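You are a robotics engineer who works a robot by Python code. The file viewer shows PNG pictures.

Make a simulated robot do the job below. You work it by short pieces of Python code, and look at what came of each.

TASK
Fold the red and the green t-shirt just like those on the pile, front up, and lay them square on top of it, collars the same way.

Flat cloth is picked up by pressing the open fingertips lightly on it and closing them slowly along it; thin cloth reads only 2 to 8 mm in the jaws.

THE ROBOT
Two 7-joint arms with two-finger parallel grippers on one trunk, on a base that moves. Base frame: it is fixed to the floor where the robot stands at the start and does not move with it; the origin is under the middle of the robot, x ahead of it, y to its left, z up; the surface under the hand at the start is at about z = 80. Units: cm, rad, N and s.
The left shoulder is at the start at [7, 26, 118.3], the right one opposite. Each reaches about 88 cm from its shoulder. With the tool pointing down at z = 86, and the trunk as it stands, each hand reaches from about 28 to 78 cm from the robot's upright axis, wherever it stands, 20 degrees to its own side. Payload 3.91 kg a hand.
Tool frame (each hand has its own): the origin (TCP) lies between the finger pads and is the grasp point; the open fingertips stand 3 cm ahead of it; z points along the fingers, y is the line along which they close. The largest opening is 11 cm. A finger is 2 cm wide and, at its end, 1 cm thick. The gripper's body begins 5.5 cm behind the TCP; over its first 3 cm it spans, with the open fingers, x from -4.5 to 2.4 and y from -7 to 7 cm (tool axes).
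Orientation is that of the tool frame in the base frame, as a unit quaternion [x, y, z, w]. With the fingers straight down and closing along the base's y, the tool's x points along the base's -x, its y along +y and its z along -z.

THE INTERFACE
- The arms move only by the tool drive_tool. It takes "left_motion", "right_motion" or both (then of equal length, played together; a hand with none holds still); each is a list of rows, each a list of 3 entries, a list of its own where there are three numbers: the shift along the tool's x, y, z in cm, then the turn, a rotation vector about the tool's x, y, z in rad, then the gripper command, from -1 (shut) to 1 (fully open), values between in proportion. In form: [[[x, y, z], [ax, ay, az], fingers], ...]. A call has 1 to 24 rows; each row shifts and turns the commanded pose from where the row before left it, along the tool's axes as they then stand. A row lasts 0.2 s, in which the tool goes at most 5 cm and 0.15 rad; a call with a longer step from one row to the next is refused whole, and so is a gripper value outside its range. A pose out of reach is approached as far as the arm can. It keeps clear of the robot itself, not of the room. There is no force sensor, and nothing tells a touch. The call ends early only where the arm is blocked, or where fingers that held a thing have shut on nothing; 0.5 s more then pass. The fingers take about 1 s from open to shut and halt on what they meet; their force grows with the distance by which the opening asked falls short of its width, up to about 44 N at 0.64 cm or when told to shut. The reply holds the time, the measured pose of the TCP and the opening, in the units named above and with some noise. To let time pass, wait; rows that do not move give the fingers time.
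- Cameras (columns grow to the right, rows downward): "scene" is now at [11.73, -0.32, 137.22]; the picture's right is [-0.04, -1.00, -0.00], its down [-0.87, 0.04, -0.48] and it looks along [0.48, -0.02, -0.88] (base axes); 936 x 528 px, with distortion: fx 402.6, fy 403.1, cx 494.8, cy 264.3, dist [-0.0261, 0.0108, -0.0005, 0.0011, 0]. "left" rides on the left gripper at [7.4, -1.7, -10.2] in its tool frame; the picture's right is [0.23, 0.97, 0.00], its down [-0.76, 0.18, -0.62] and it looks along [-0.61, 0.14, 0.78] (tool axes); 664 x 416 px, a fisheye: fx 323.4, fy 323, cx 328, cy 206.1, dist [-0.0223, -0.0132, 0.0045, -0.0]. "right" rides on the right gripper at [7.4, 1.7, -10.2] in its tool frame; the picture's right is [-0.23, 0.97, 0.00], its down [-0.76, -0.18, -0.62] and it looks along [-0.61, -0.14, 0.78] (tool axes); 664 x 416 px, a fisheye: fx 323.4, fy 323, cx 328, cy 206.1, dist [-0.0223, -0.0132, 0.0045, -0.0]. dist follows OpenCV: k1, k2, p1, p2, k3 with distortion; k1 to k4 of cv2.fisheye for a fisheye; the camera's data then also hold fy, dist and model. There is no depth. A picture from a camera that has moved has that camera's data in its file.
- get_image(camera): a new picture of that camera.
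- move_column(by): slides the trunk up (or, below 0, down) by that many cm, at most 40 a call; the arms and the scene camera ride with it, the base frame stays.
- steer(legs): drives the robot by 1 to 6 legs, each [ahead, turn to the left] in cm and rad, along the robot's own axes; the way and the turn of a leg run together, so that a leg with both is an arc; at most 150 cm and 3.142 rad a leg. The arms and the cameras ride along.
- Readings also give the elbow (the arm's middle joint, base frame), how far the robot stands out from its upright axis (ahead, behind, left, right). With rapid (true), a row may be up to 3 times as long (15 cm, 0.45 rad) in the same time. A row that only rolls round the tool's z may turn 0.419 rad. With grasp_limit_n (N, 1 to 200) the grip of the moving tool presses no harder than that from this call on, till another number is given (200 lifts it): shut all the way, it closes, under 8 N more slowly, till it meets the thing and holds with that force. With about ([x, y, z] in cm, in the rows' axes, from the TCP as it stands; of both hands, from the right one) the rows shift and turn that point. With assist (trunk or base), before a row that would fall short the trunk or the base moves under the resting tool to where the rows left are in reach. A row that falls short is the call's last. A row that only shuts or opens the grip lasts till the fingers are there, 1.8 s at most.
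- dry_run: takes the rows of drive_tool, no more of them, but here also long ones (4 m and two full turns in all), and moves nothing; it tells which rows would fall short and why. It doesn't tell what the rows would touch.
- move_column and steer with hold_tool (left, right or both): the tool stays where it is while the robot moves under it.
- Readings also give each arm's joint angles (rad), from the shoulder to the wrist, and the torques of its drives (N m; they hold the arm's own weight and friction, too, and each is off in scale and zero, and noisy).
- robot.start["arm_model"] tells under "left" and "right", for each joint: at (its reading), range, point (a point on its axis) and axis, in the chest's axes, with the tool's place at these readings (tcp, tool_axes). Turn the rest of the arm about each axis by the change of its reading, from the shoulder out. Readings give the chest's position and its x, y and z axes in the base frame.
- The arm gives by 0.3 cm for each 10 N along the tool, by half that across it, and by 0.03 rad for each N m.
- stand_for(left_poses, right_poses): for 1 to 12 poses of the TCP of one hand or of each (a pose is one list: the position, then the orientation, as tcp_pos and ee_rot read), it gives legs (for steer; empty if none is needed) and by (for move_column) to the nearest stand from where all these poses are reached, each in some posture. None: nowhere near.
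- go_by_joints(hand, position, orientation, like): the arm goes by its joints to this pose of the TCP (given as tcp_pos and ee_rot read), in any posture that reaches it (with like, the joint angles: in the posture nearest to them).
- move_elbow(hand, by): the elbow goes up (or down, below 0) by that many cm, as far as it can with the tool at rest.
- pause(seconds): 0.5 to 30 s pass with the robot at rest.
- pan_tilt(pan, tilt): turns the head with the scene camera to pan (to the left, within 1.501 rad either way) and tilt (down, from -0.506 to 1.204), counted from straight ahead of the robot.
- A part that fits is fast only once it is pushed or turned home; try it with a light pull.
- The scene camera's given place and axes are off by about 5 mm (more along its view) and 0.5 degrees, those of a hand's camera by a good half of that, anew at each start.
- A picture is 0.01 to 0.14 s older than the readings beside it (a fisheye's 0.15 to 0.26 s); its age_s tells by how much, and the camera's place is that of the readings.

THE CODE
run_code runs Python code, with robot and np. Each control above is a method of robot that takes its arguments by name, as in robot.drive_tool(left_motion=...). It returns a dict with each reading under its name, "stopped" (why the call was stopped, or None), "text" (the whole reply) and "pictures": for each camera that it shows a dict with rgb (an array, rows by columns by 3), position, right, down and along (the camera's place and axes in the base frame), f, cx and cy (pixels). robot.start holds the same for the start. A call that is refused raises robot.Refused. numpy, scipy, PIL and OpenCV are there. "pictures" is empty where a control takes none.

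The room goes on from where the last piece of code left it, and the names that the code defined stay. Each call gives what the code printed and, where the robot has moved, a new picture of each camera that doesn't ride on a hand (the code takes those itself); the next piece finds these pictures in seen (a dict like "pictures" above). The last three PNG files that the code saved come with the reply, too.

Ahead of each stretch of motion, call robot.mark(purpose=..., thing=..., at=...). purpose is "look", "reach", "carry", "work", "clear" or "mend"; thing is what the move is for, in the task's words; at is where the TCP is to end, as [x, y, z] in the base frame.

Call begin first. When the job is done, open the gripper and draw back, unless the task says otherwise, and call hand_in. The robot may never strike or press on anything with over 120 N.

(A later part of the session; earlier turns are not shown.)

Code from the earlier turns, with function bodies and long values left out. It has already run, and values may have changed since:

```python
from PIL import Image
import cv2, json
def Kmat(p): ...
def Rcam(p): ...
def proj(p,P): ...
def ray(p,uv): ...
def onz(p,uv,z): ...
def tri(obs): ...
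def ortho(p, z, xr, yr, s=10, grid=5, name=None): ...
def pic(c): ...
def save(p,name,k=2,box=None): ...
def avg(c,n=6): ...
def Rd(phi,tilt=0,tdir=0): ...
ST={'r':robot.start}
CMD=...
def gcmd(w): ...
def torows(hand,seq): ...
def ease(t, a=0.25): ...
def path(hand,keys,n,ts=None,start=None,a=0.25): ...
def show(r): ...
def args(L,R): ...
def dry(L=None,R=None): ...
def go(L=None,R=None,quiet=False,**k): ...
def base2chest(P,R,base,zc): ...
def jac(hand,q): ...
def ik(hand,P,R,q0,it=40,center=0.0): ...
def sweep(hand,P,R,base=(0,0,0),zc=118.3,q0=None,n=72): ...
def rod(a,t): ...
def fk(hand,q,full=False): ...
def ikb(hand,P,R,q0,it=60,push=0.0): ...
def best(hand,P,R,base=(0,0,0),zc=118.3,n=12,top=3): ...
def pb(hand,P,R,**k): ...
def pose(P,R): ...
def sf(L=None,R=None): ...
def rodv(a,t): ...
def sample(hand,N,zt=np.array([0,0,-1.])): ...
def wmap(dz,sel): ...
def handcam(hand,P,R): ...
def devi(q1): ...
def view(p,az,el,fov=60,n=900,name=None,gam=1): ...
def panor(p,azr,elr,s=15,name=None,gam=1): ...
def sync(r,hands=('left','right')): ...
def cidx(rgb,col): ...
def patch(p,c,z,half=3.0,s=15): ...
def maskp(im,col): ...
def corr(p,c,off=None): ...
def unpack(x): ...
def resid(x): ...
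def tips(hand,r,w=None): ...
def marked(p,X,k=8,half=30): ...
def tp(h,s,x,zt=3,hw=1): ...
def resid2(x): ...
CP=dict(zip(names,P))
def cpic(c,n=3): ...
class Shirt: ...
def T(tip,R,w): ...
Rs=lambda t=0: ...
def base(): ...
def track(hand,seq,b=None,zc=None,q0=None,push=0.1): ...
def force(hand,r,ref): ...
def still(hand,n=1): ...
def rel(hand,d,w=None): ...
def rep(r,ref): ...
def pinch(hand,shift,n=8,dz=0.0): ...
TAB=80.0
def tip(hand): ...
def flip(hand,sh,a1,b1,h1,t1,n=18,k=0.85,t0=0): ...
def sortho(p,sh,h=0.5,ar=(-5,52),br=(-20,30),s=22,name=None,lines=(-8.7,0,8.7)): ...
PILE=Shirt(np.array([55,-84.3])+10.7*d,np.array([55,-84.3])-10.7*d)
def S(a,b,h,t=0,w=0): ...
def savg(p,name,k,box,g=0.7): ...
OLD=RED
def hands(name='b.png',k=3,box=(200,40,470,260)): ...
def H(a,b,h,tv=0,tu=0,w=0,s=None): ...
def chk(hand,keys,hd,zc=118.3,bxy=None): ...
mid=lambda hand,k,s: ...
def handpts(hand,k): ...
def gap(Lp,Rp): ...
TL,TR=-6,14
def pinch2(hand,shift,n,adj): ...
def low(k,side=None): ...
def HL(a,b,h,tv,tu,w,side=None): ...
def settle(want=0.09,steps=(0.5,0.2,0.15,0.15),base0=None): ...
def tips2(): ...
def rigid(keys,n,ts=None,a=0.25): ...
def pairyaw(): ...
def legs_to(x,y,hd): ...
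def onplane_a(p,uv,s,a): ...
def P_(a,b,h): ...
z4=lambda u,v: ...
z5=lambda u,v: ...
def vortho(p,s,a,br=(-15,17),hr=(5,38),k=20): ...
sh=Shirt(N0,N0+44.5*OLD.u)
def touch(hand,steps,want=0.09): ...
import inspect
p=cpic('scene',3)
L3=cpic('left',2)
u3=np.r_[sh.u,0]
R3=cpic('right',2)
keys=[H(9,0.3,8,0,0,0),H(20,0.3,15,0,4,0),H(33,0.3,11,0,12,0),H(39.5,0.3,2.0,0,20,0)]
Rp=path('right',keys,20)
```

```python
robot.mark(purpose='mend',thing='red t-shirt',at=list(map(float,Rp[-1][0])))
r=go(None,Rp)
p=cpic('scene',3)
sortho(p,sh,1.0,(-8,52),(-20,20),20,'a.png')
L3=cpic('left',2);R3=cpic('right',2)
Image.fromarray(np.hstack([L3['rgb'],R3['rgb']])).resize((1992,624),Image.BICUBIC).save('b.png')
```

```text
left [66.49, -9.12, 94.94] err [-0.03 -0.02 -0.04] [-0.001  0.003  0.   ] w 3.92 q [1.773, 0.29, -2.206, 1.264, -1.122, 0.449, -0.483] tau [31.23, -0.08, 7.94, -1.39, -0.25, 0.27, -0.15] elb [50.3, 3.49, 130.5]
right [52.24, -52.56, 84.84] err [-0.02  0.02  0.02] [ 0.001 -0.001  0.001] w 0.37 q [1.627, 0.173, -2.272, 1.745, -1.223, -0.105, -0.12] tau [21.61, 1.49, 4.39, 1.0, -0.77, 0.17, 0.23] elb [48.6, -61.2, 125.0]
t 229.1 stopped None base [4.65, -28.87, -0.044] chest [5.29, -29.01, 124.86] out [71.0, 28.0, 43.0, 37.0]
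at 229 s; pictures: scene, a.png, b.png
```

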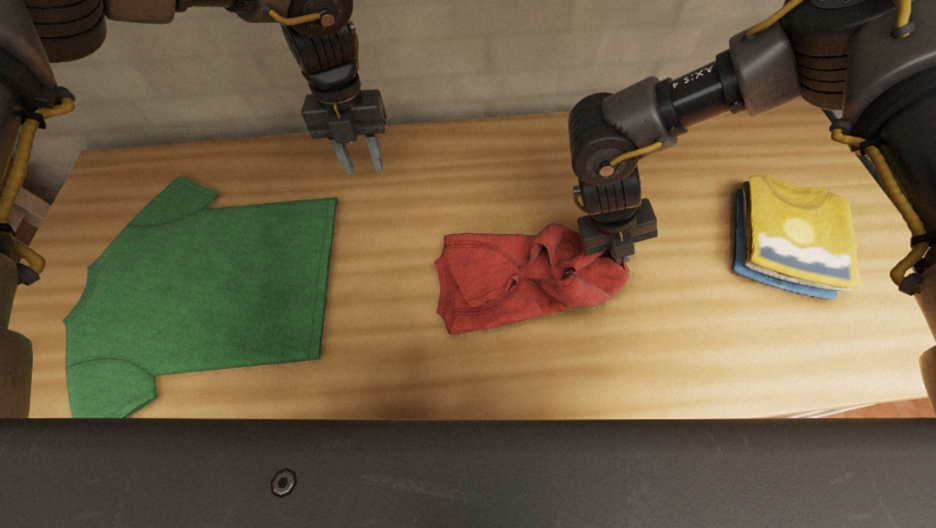

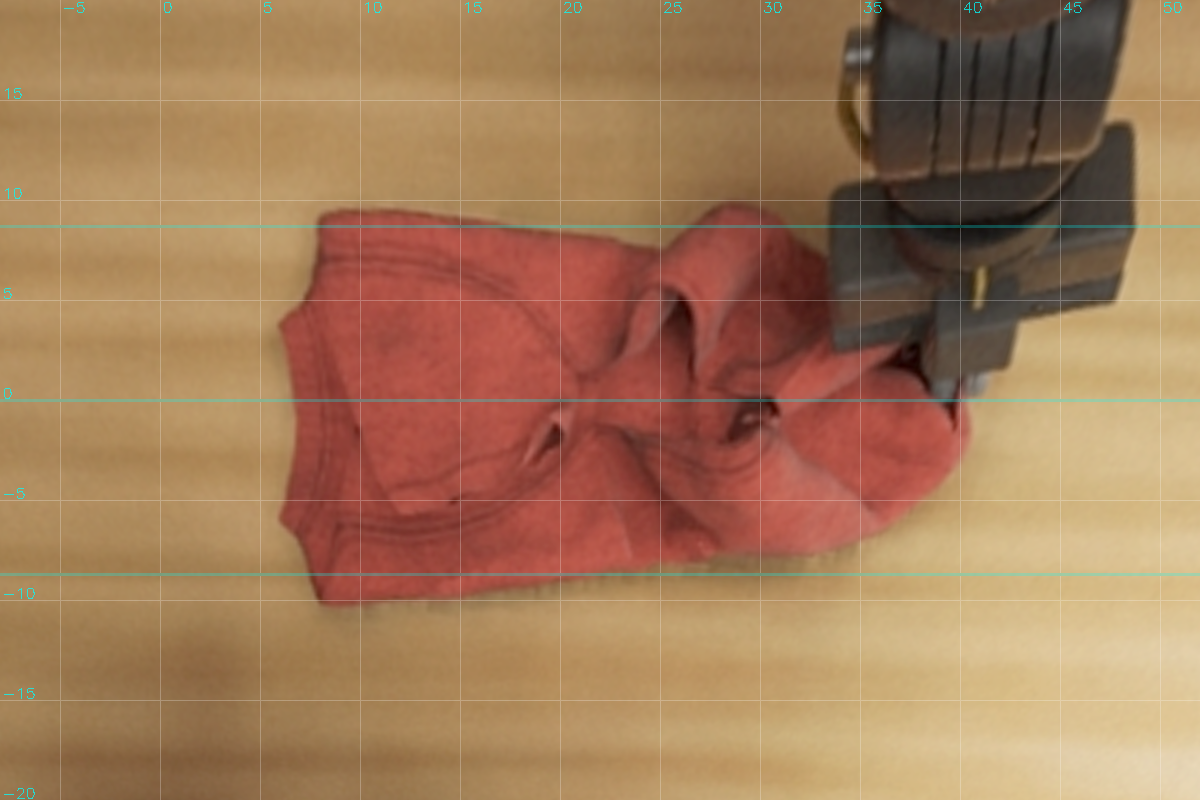

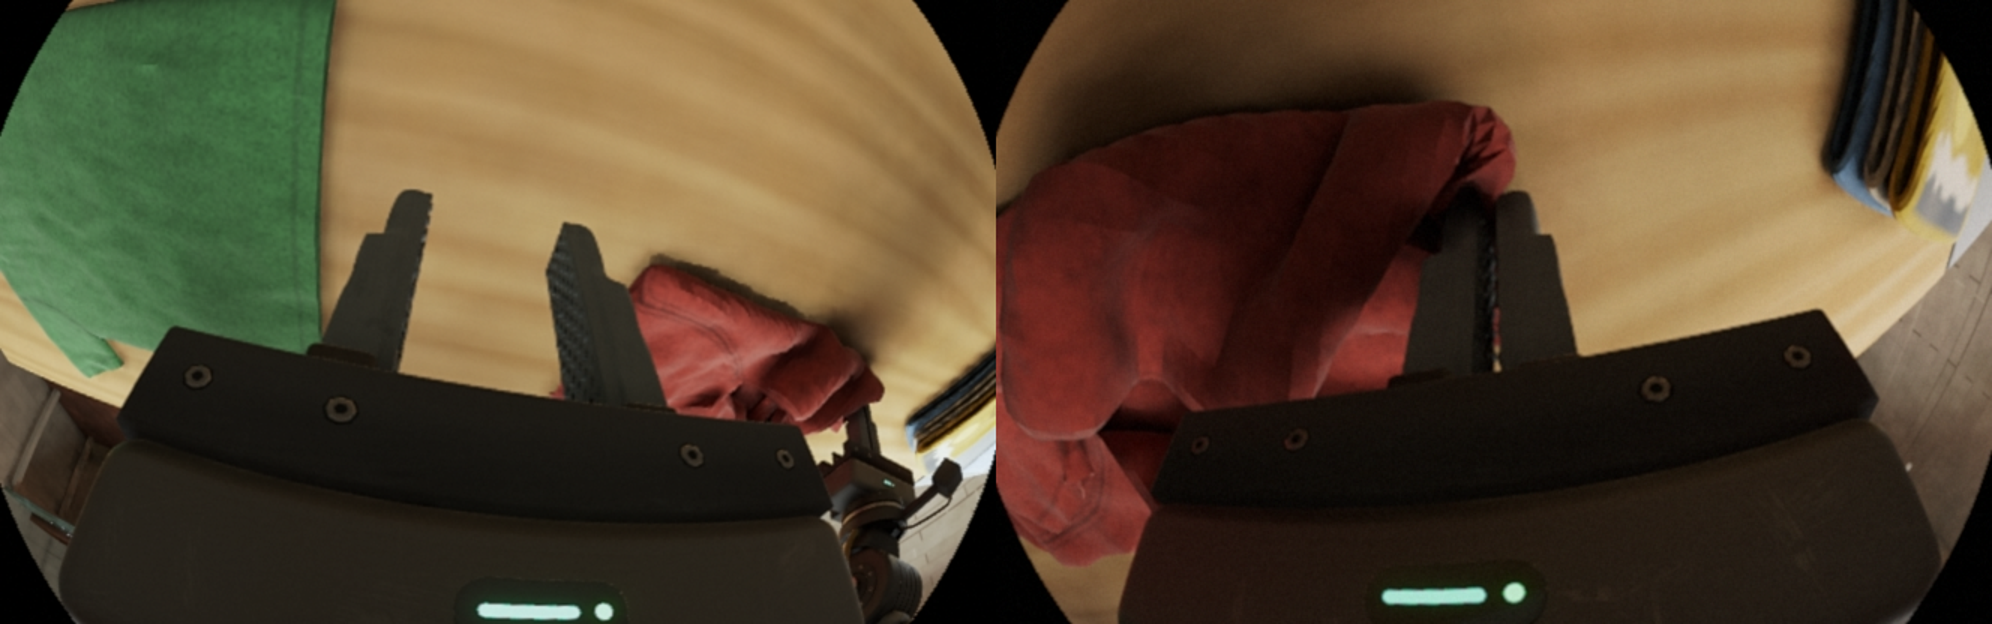

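```python
keys=[H(2,7,8,TL,0,2.5),H(7.6,-0.8,3.0,-2,0,1.0),H(7.8,-1,0.6,0,0,1.0),H(7.8,-1,0.2,0,0,1.0)]
Lp=path('left',keys,16,ts=[0.4,0.75,0.92,1])
print(chk('left',Lp[::3],np.degrees(base()[2]),zc=124.8,bxy=base()[:2]))
dry(Lp,None)
robot.mark(purpose='mend',thing='red t-shirt',at=list(map(float,Lp[-1][0])))
r=go(Lp,None)
L3=cpic('left',2);R3=cpic('right',2); hands()
```

```text
0.0/0.35j5 0.0/0.38j5 0.0/0.42j5 0.0/0.43j5 0.0/0.42j5 0.0/0.42j5
left_motion max step 3.18 0.017
every row is in reach
left [48.93, -22.07, 83.24] err [-0.07 -0.02  0.04] [-0.006  0.006  0.002] w 1.04 q [1.552, 0.15, -2.11, 1.833, -1.042, -0.148, 0.185] tau [25.15, 0.32, 10.19, 0.61, -0.08, 0.28, -0.22] elb [51.3, -1.9, 121.8]
right [52.25, -52.56, 84.83] err [-0.01  0.02  0.01] [ 0.003 -0.001  0.001] w 0.37 q [1.642, 0.178, -2.267, 1.759, -1.23, -0.096, -0.113] tau [21.21, 0.77, 4.4, 0.52, -0.79, 0.18, 0.24] elb [48.6, -61.3, 124.8]
t 232.6 stopped None base [4.65, -28.87, -0.044] chest [5.29, -29.03, 124.13] out [58.0, 28.0, 36.0, 37.0]
at 233 s; pictures: scene, b.png
```

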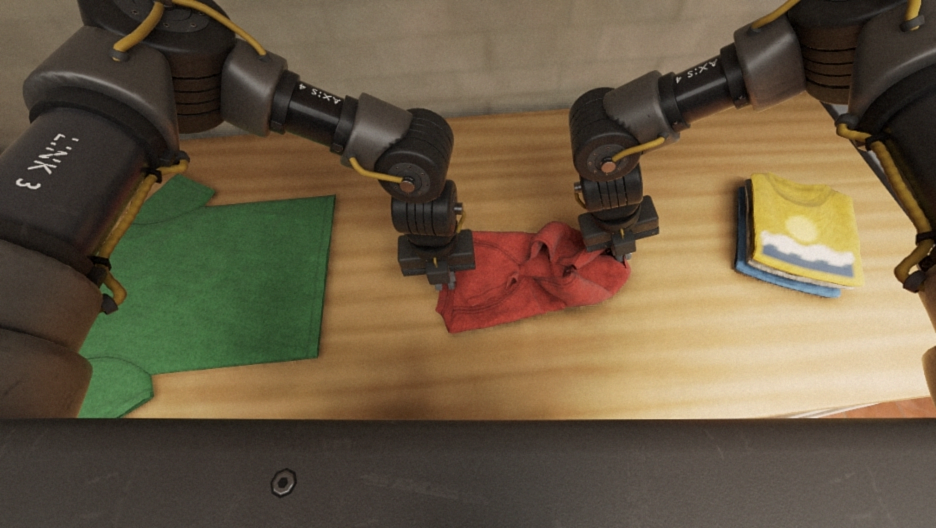

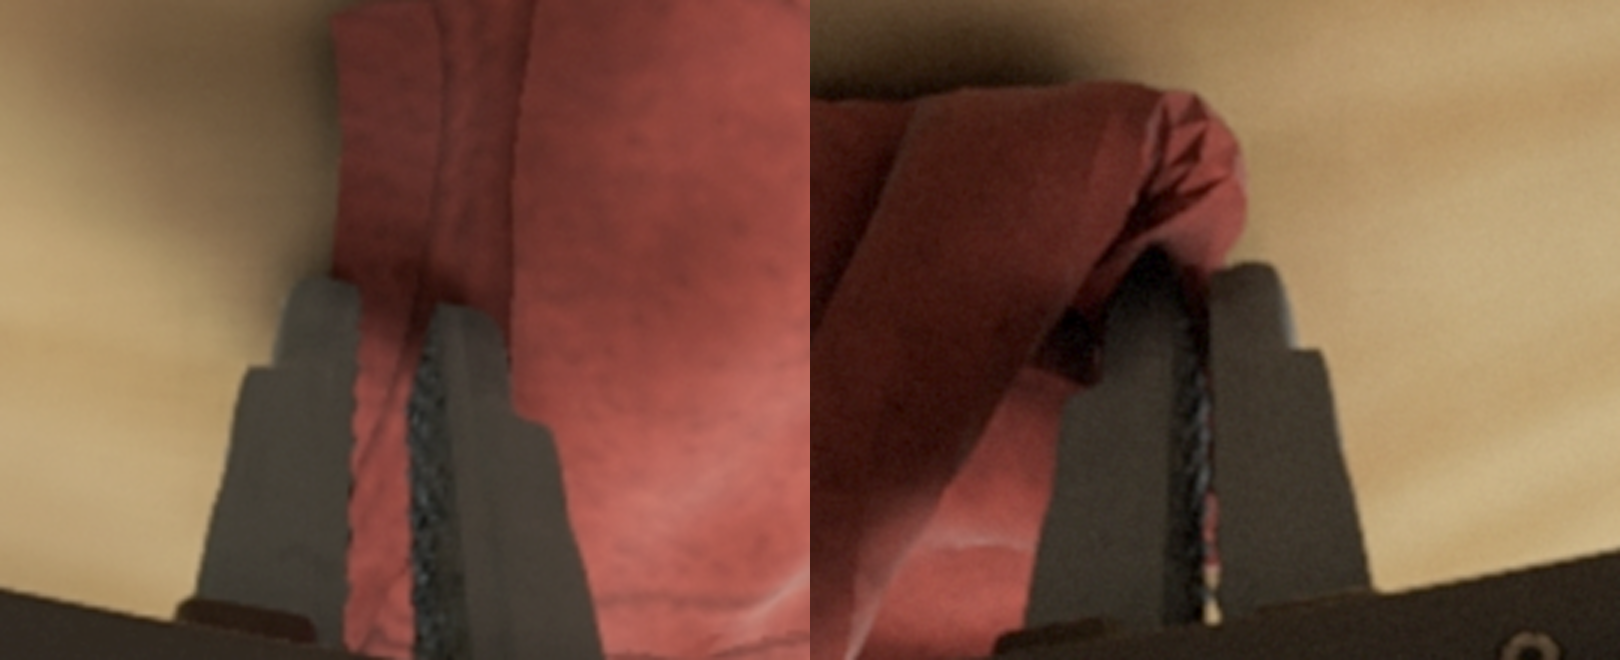

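```python
Rp=path('right',[H(42,0,4.0,0,20,0),H(45.8,-0.5,2.5,0,22,0)],9)
Rp=still('right',1)+Rp
Lp=[rel('left',[0,0,-0.15])]*len(Rp)
robot.mark(purpose='mend',thing='red t-shirt',at=list(map(float,Rp[-1][0])))
r=go(Lp,Rp)
p=cpic('scene',3)
sortho(p,sh,1.0,(-2,58),(-20,20),20,'a.png')
L3=cpic('left',2);R3=cpic('right',2)
Image.fromarray(np.hstack([L3['rgb'],R3['rgb']])).resize((1992,624),Image.BICUBIC).save('b.png')
```

```text
left [48.94, -22.07, 83.17] err [-0.06 -0.02  0.12] [-0.004  0.004  0.002] w 1.04 q [1.531, 0.147, -2.121, 1.81, -1.031, -0.161, 0.168] tau [22.82, 0.01, 8.32, 1.23, -0.17, 0.22, -0.07] elb [51.2, -2.1, 122.0]
right [51.81, -58.75, 85.33] err [-0.05  0.07  0.05] [ 0.003 -0.002 -0.   ] w 0.37 q [1.648, 0.295, -2.323, 1.799, -1.216, -0.161, -0.188] tau [20.83, 0.96, 3.39, 0.97, -1.27, 0.13, 0.19] elb [47.6, -65.8, 125.8]
t 235.0 stopped None base [4.65, -28.87, -0.044] chest [5.26, -29.03, 125.13] out [58.0, 28.0, 36.0, 42.0]
at 235 s; pictures: scene, a.png, b.png
```

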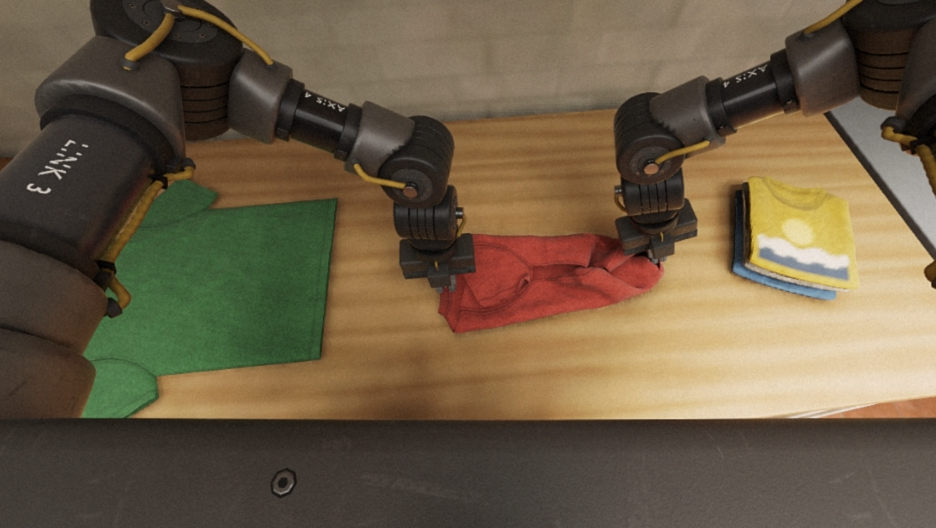

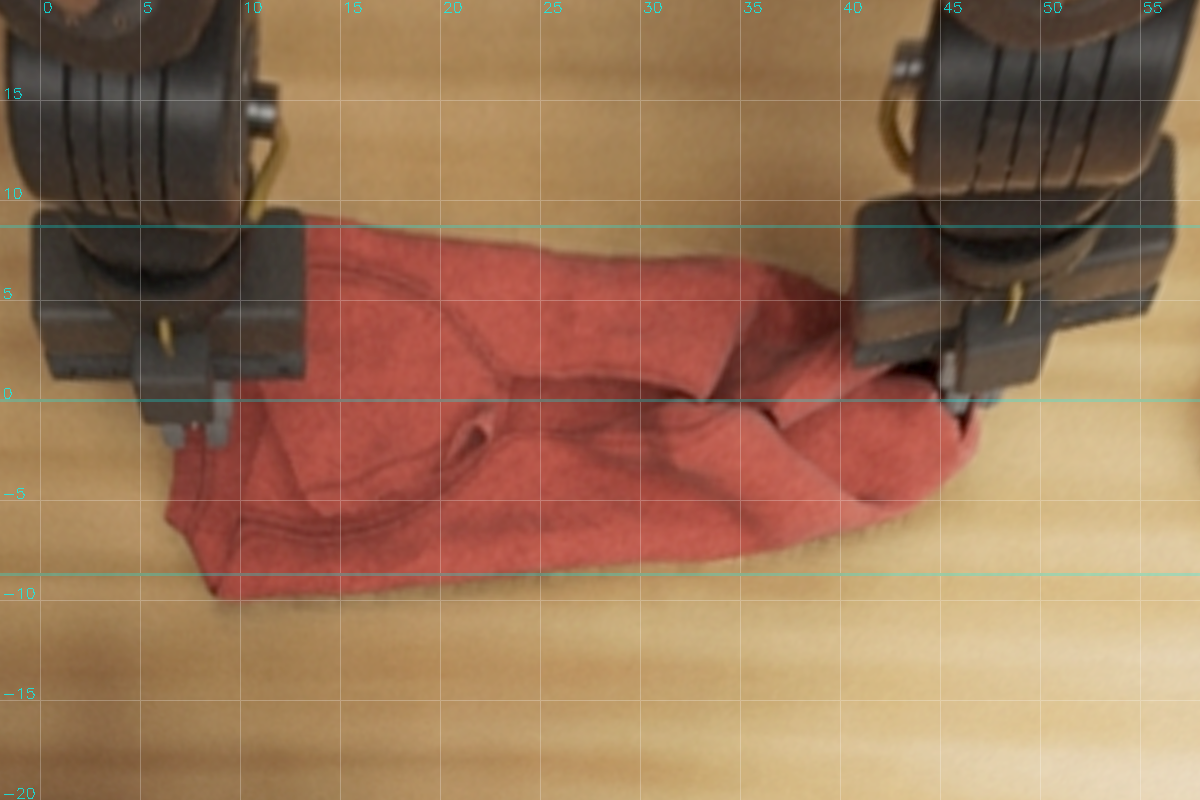

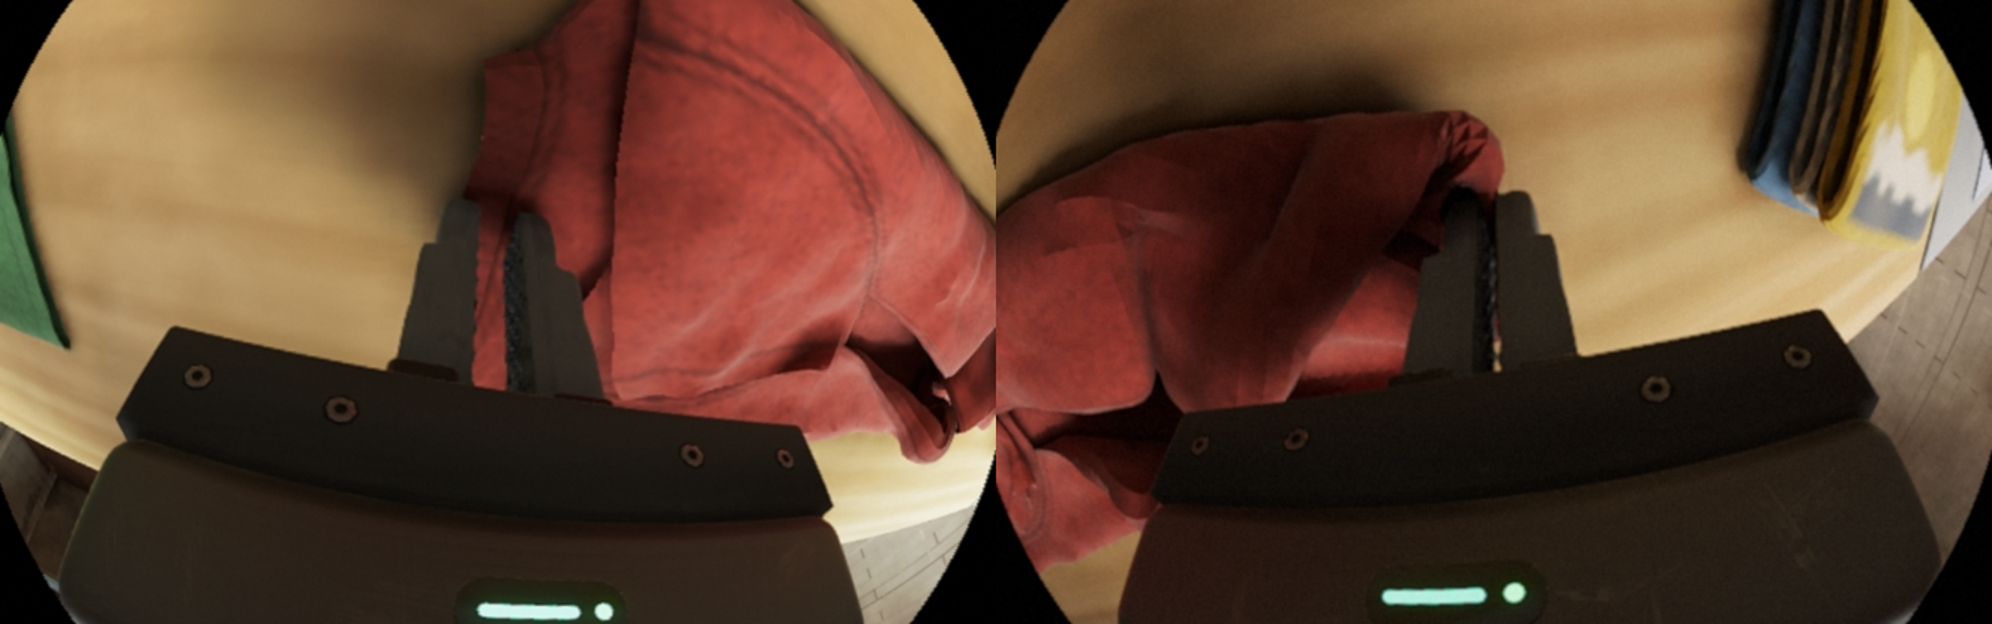

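```python
keys=[H(45.8,-0.5,1.0,0,20,0),HL(46.8,-0.5,0.55,0,14,2.4),HL(51.5,-0.5,0.6,0,10,2.6),H(54,-0.5,5,0,5,3.5),H(52,-3,13,0,0,4)]
Rp=path('right',keys,22,ts=[0.14,0.36,0.6,0.76,1],a=0.1)
print(chk('right',Rp[::3],np.degrees(base()[2]),zc=125,bxy=base()[:2])); dry(None,Rp)
robot.mark(purpose='mend',thing='red t-shirt',at=list(map(float,Rp[-1][0])))
r=go(None,Rp)
p=cpic('scene',3)
sortho(p,sh,1.5,(18,58),(-15,15),30,'a.png')
L3=cpic('left',2);R3=cpic('right',2)
Image.fromarray(np.hstack([L3['rgb'],R3['rgb']])).resize((1992,624),Image.BICUBIC).save('b.png')
sortho(R3,sh,1.5,(18,58),(-15,15),30,'c.png')
```

```text
0.0/0.24j5 0.0/0.26j5 0.0/0.29j5 0.0/0.32j5 0.0/0.34j5 0.0/0.35j5 0.0/0.33j5 0.0/0.32j5
right_motion max step 1.98 0.028
every row is in reach
left [48.94, -22.07, 83.17] err [-0.06 -0.02  0.12] [-0.004  0.004  0.002] w 1.04 q [1.527, 0.145, -2.122, 1.806, -1.03, -0.162, 0.164] tau [23.84, 0.13, 8.77, 1.45, -0.03, 0.21, -0.15] elb [51.2, -2.1, 122.0]
right [49.72, -66.25, 96.05] err [-0.11  0.04  0.05] [-0.002 -0.006  0.   ] w 3.85 q [1.784, 0.883, -2.004, 2.007, -1.271, 0.007, -0.583] tau [17.11, -1.64, 6.35, 0.49, 0.1, 0.17, 0.18] elb [35.8, -83.9, 129.6]
t 240.2 stopped None base [4.65, -28.87, -0.044] chest [5.25, -29.04, 125.3] out [56.0, 28.0, 36.0, 61.0]
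at 240 s; pictures: scene, a.png, b.png, c.png
```

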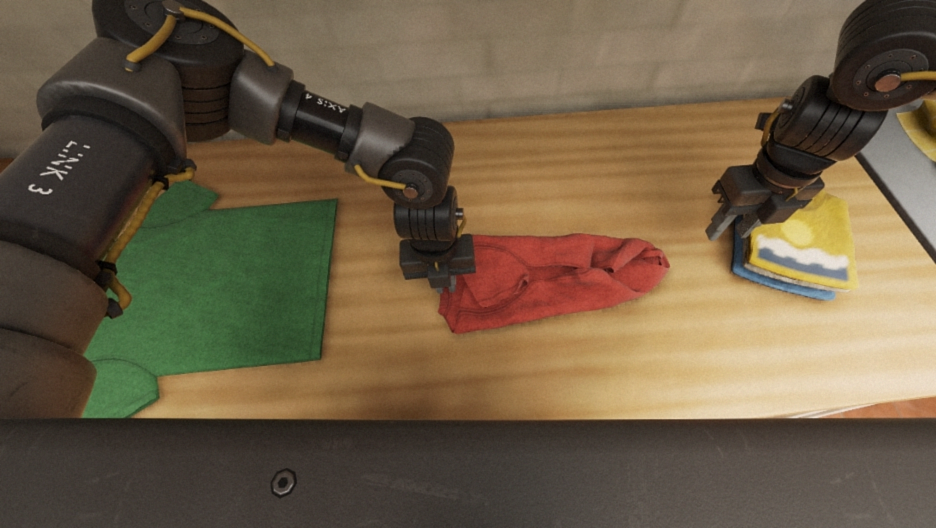

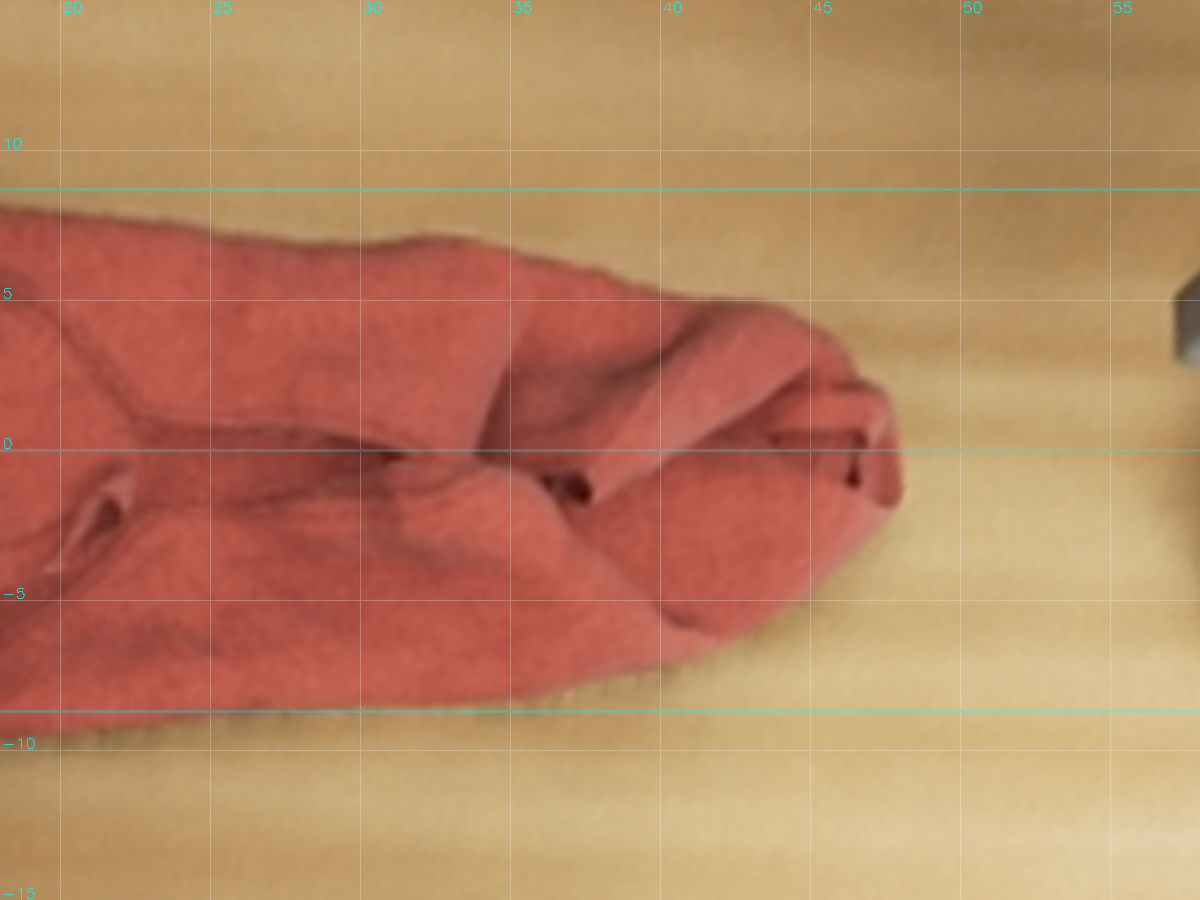

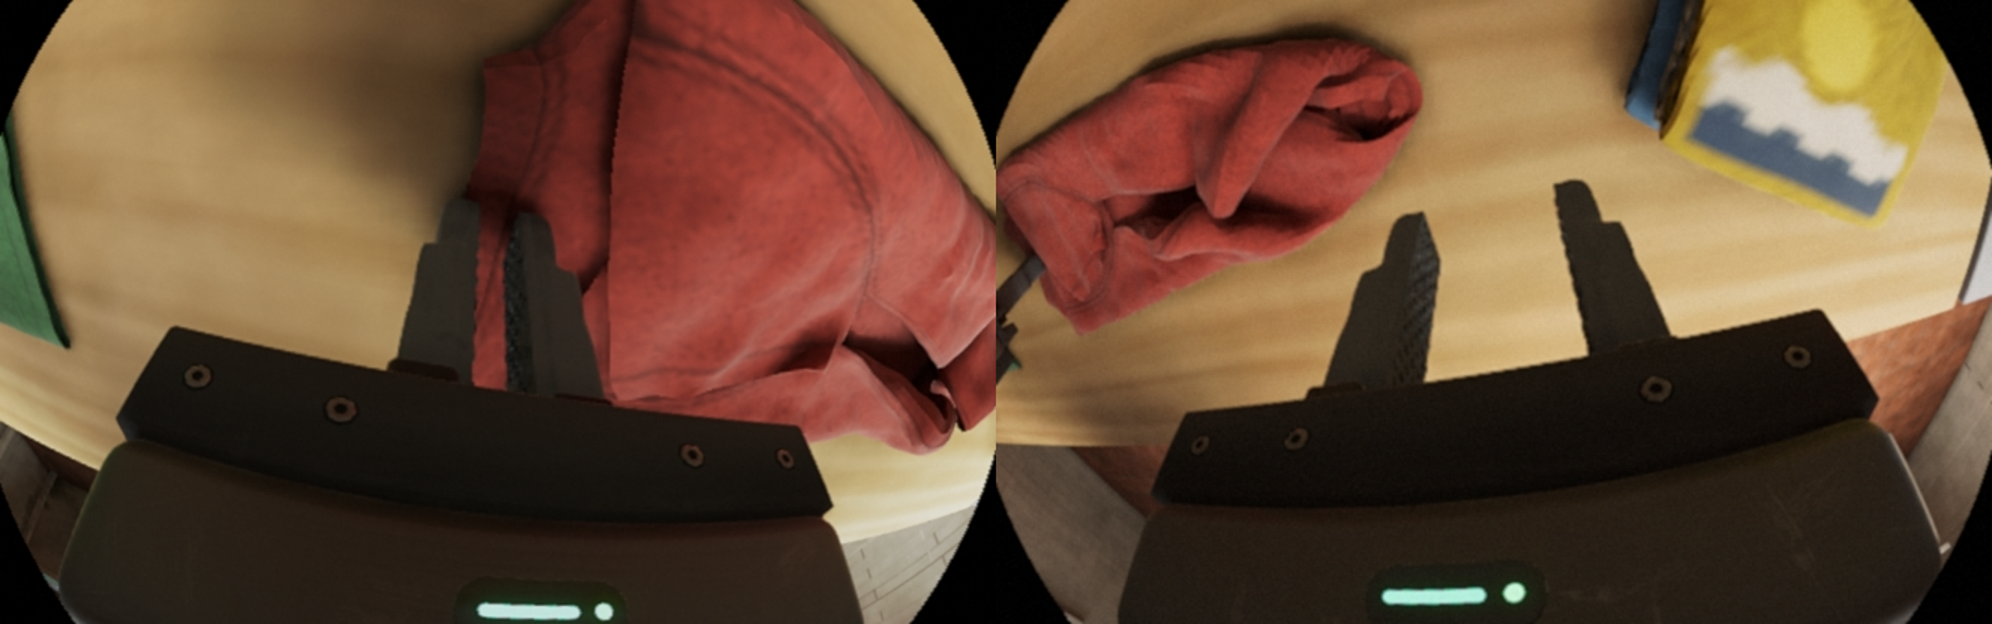

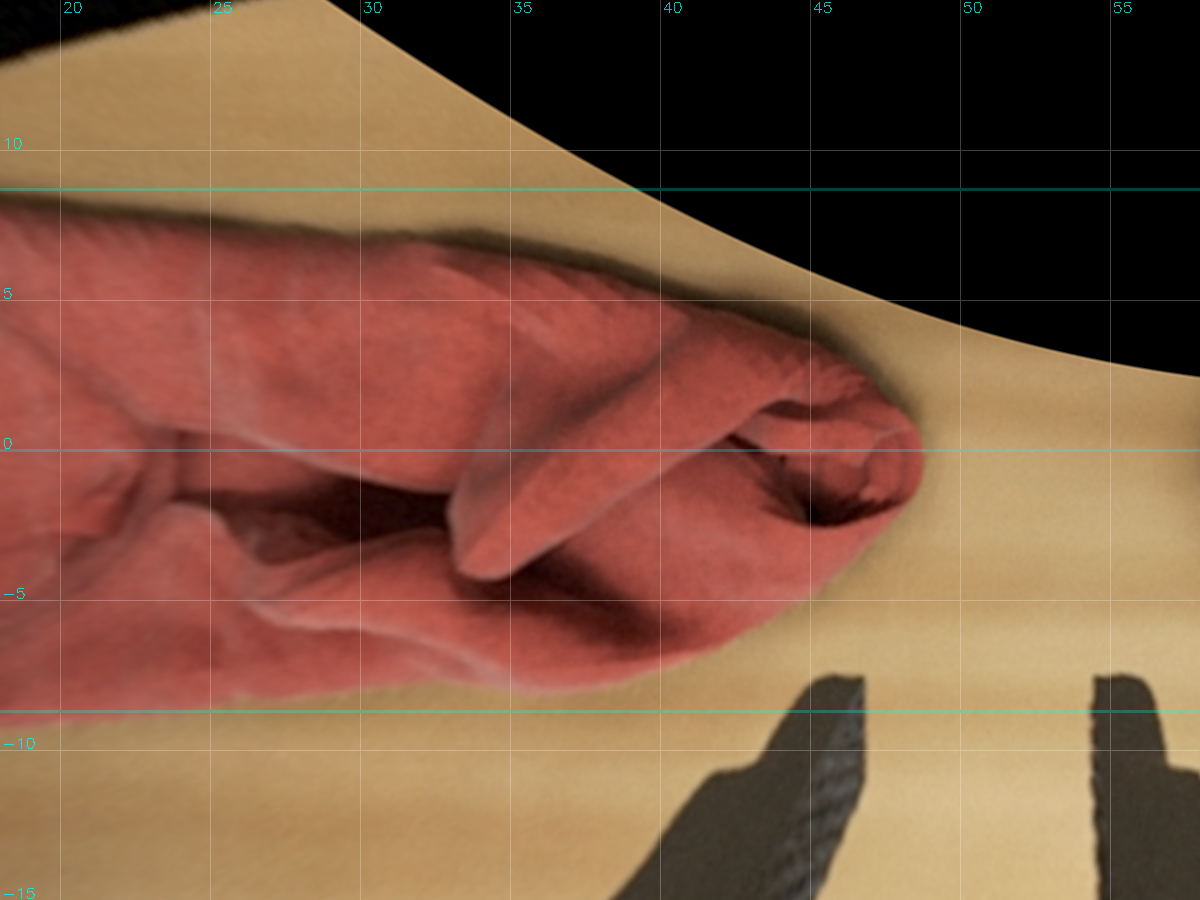

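```python
p=cpic('scene',8); R3=cpic('right',8); L3=cpic('left',6)
def enh(p,box,k,name=None):
    im=p['rgb'][box[1]:box[3],box[0]:box[2]].astype(np.float32)
    g=im[...,0]*0.7+im[...,1]*0.3
    g=cv2.resize(g,None,fx=k,fy=k,interpolation=cv2.INTER_CUBIC)
    lg=np.log(np.maximum(g,1)+8); hp=lg-0.75*cv2.GaussianBlur(lg,(0,0),4*k)
    lo,hi=np.percentile(hp,[0.5,99.7]); o=np.clip((hp-lo)/(hi-lo),0,1)
    o=(255*o).astype(np.uint8)
    if name: Image.fromarray(o).save(name)
    return o
enh(p,(500,220,680,330),8,'a.png'); enh(R3,(0,10,300,200),5,'b.png'); savg(L3,'c.png',5,(480,150,664,330),0.7)
```

```text
at 240 s; pictures: a.png, b.png, c.png
```

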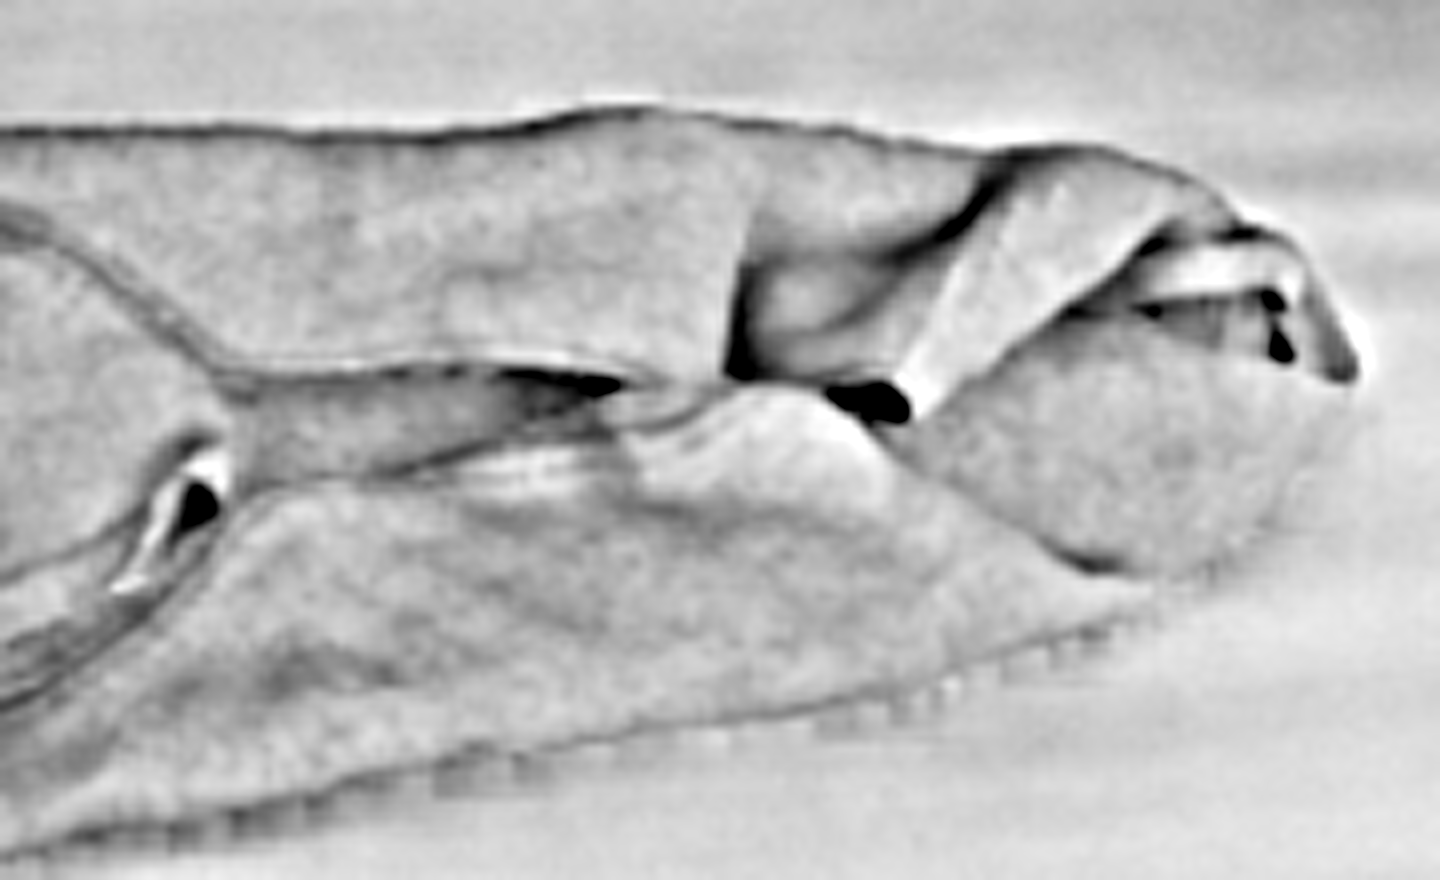

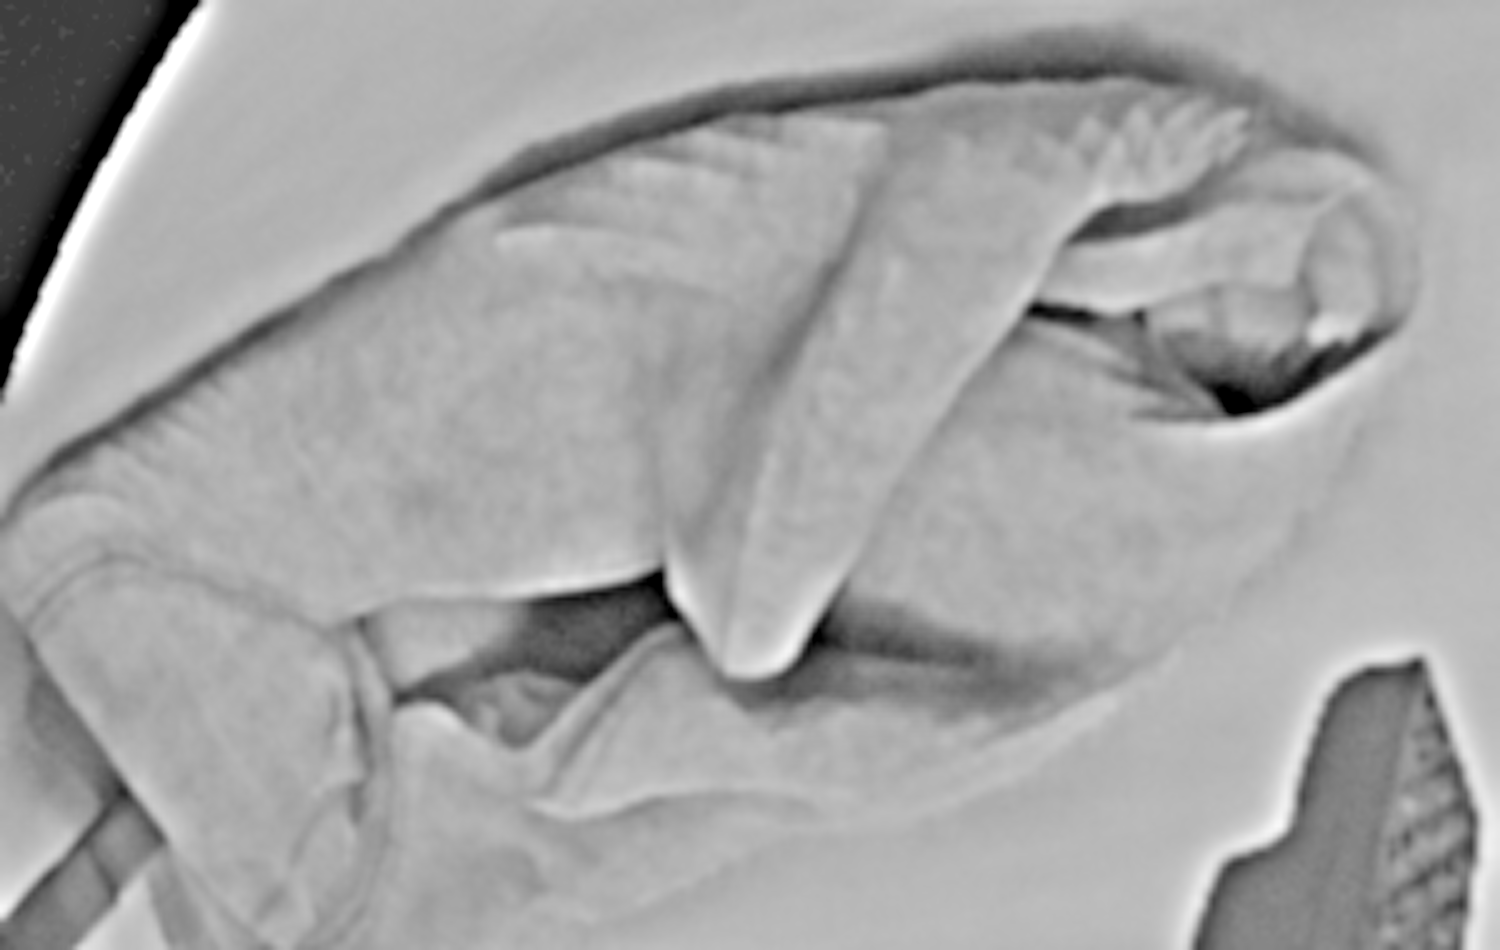

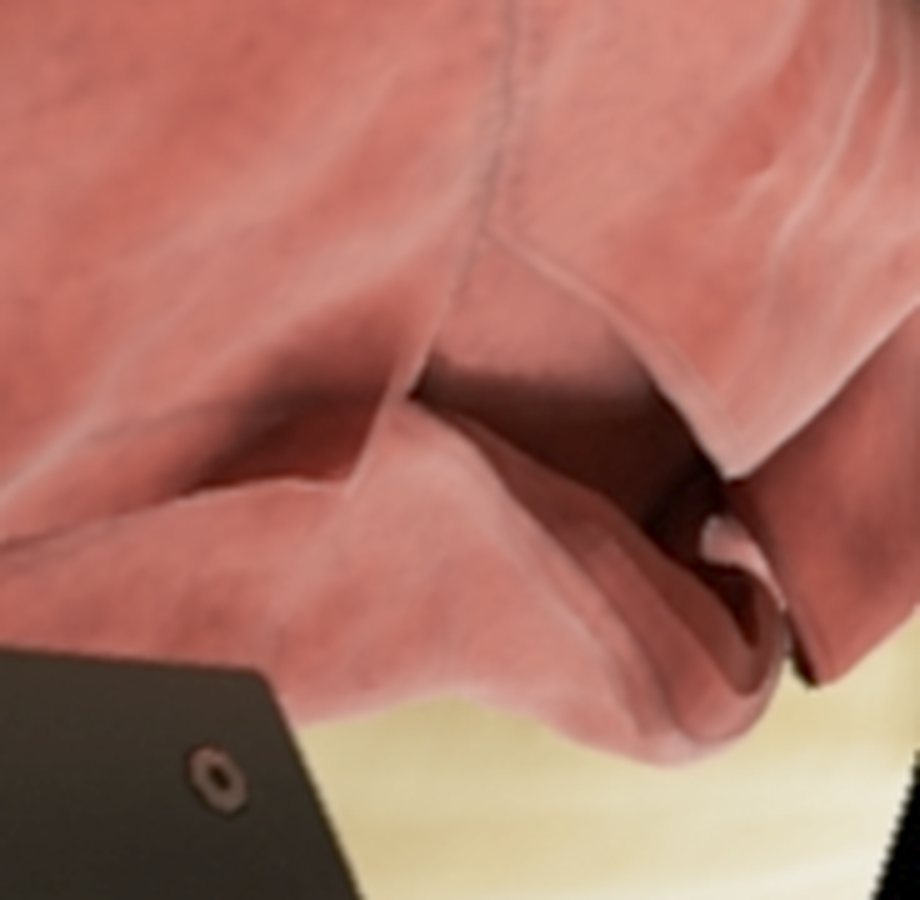

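```python
def trs(obs,n=''):
    X,res=tri(obs); print(n,np.round(sh.ab(X),1),'h',round(X[2]-TAB,1),res); return X
S_=lambda x,y:(p,(500+x/8,220+y/8)); R_=lambda x,y:(R3,(x/5,10+y/5)); L_=lambda x,y:(L3,(480+x/5,150+y/5))
trs([S_(915,420),R_(770,675),L_(810,685)],'far ridge tip')
trs([S_(725,375),R_(665,565),L_(735,478)],'far first crest')
trs([S_(1160,235),R_(1090,210)],'far ridge base')
trs([S_(780,385),R_(550,805),L_(670,760)],'near crest')
trs([S_(1355,380),R_(1400,320)],'nose')
trs([S_(1300,275),R_(1330,195)],'inner strip end')
trs([S_(1130,300),R_(1040,300)],'inner strip start')
trs([S_(1130,580),R_(1150,670)],'near valley end')
print(np.round(sh.ab(p['position']),1),p['position'][2]-TAB,np.round(sh.ab(R3['position']),1),R3['position'][2]-TAB)
```

```text
far ridge tip [36.8 -3.2] h 4.8 [array([ 0.8, -1.6]), array([-0.5, -0.7]), array([-3.1,  0.8])]
far first crest [33.6 -1.1] h 2.2 [array([0.1, 2. ]), array([-1.7, -2.3]), array([1.5, 1.2])]
far ridge base [44.2  1.7] h 2.4 [array([0., 0.]), array([-0., -0.])]
near crest [32.4 -3.8] h 6.1 [array([-5.1,  4.1]), array([ 5. , -0.9]), array([10.8,  2.5])]
nose [48.1 -1.8] h 1.1 [array([-0.1, -0. ]), array([0.1, 0.1])]
inner strip end [47.6  0.7] h 1.5 [array([0.6, 0.4]), array([-1.4, -0.8])]
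inner strip start [43.   0.4] h 2.2 [array([-0.9, -0.9]), array([2.3, 1.3])]
near valley end [41.7 -6.4] h 1.4 [array([1.4, 0.9]), array([-2.6, -1.4])]
[ 13.3 -33.3] 64.60627927364536 [53.3  3.8] 26.585947778244034
at 240 s; pictures: none, as the robot has not moved
```

```python
def G(a,b,h,phi,w,t=0,td=0): return T(sh.w(a,b,h),Rd(phi,t,td),w)
Rp=path('right',[G(43,-2,9.5,-35,4.6),G(39.3,-1.6,5.6,-52,4.6)],13)
print(chk('right',Rp[::3],np.degrees(base()[2]),zc=125,bxy=base()[:2])); dry(None,Rp)
robot.mark(purpose='mend',thing='red t-shirt',at=list(map(float,Rp[-1][0])))
r=go(None,Rp)
R3=cpic('right',4); savg(R3,'b.png',2,(0,0,664,330),0.7); enh(R3,(130,0,530,260),3,'c.png')
```

```text
0.0/0.32j5 0.0/0.35j5 0.0/0.37j5 0.0/0.40j5 0.0/0.41j5
right_motion max step 1.59 0.108
every row is in reach
left [48.94, -22.07, 83.17] err [-0.06 -0.02  0.12] [-0.004  0.004  0.002] w 1.04 q [1.532, 0.147, -2.121, 1.812, -1.031, -0.161, 0.169] tau [23.32, 0.66, 8.52, 1.21, -0.05, 0.23, -0.16] elb [51.2, -2.1, 122.0]
right [50.33, -53.48, 88.68] err [-0.09  0.04  0.08] [-0.003  0.004  0.004] w 4.48 q [1.562, 0.557, -1.941, 1.937, -1.225, -0.138, 0.649] tau [19.93, 0.81, 6.2, 1.69, 0.11, 0.11, 0.19] elb [44.0, -74.3, 123.7]
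t 243.0 stopped None base [4.65, -28.87, -0.044] chest [5.26, -29.03, 125.05] out [53.0, 28.0, 36.0, 51.0]
at 243 s; pictures: scene, b.png, c.png
```

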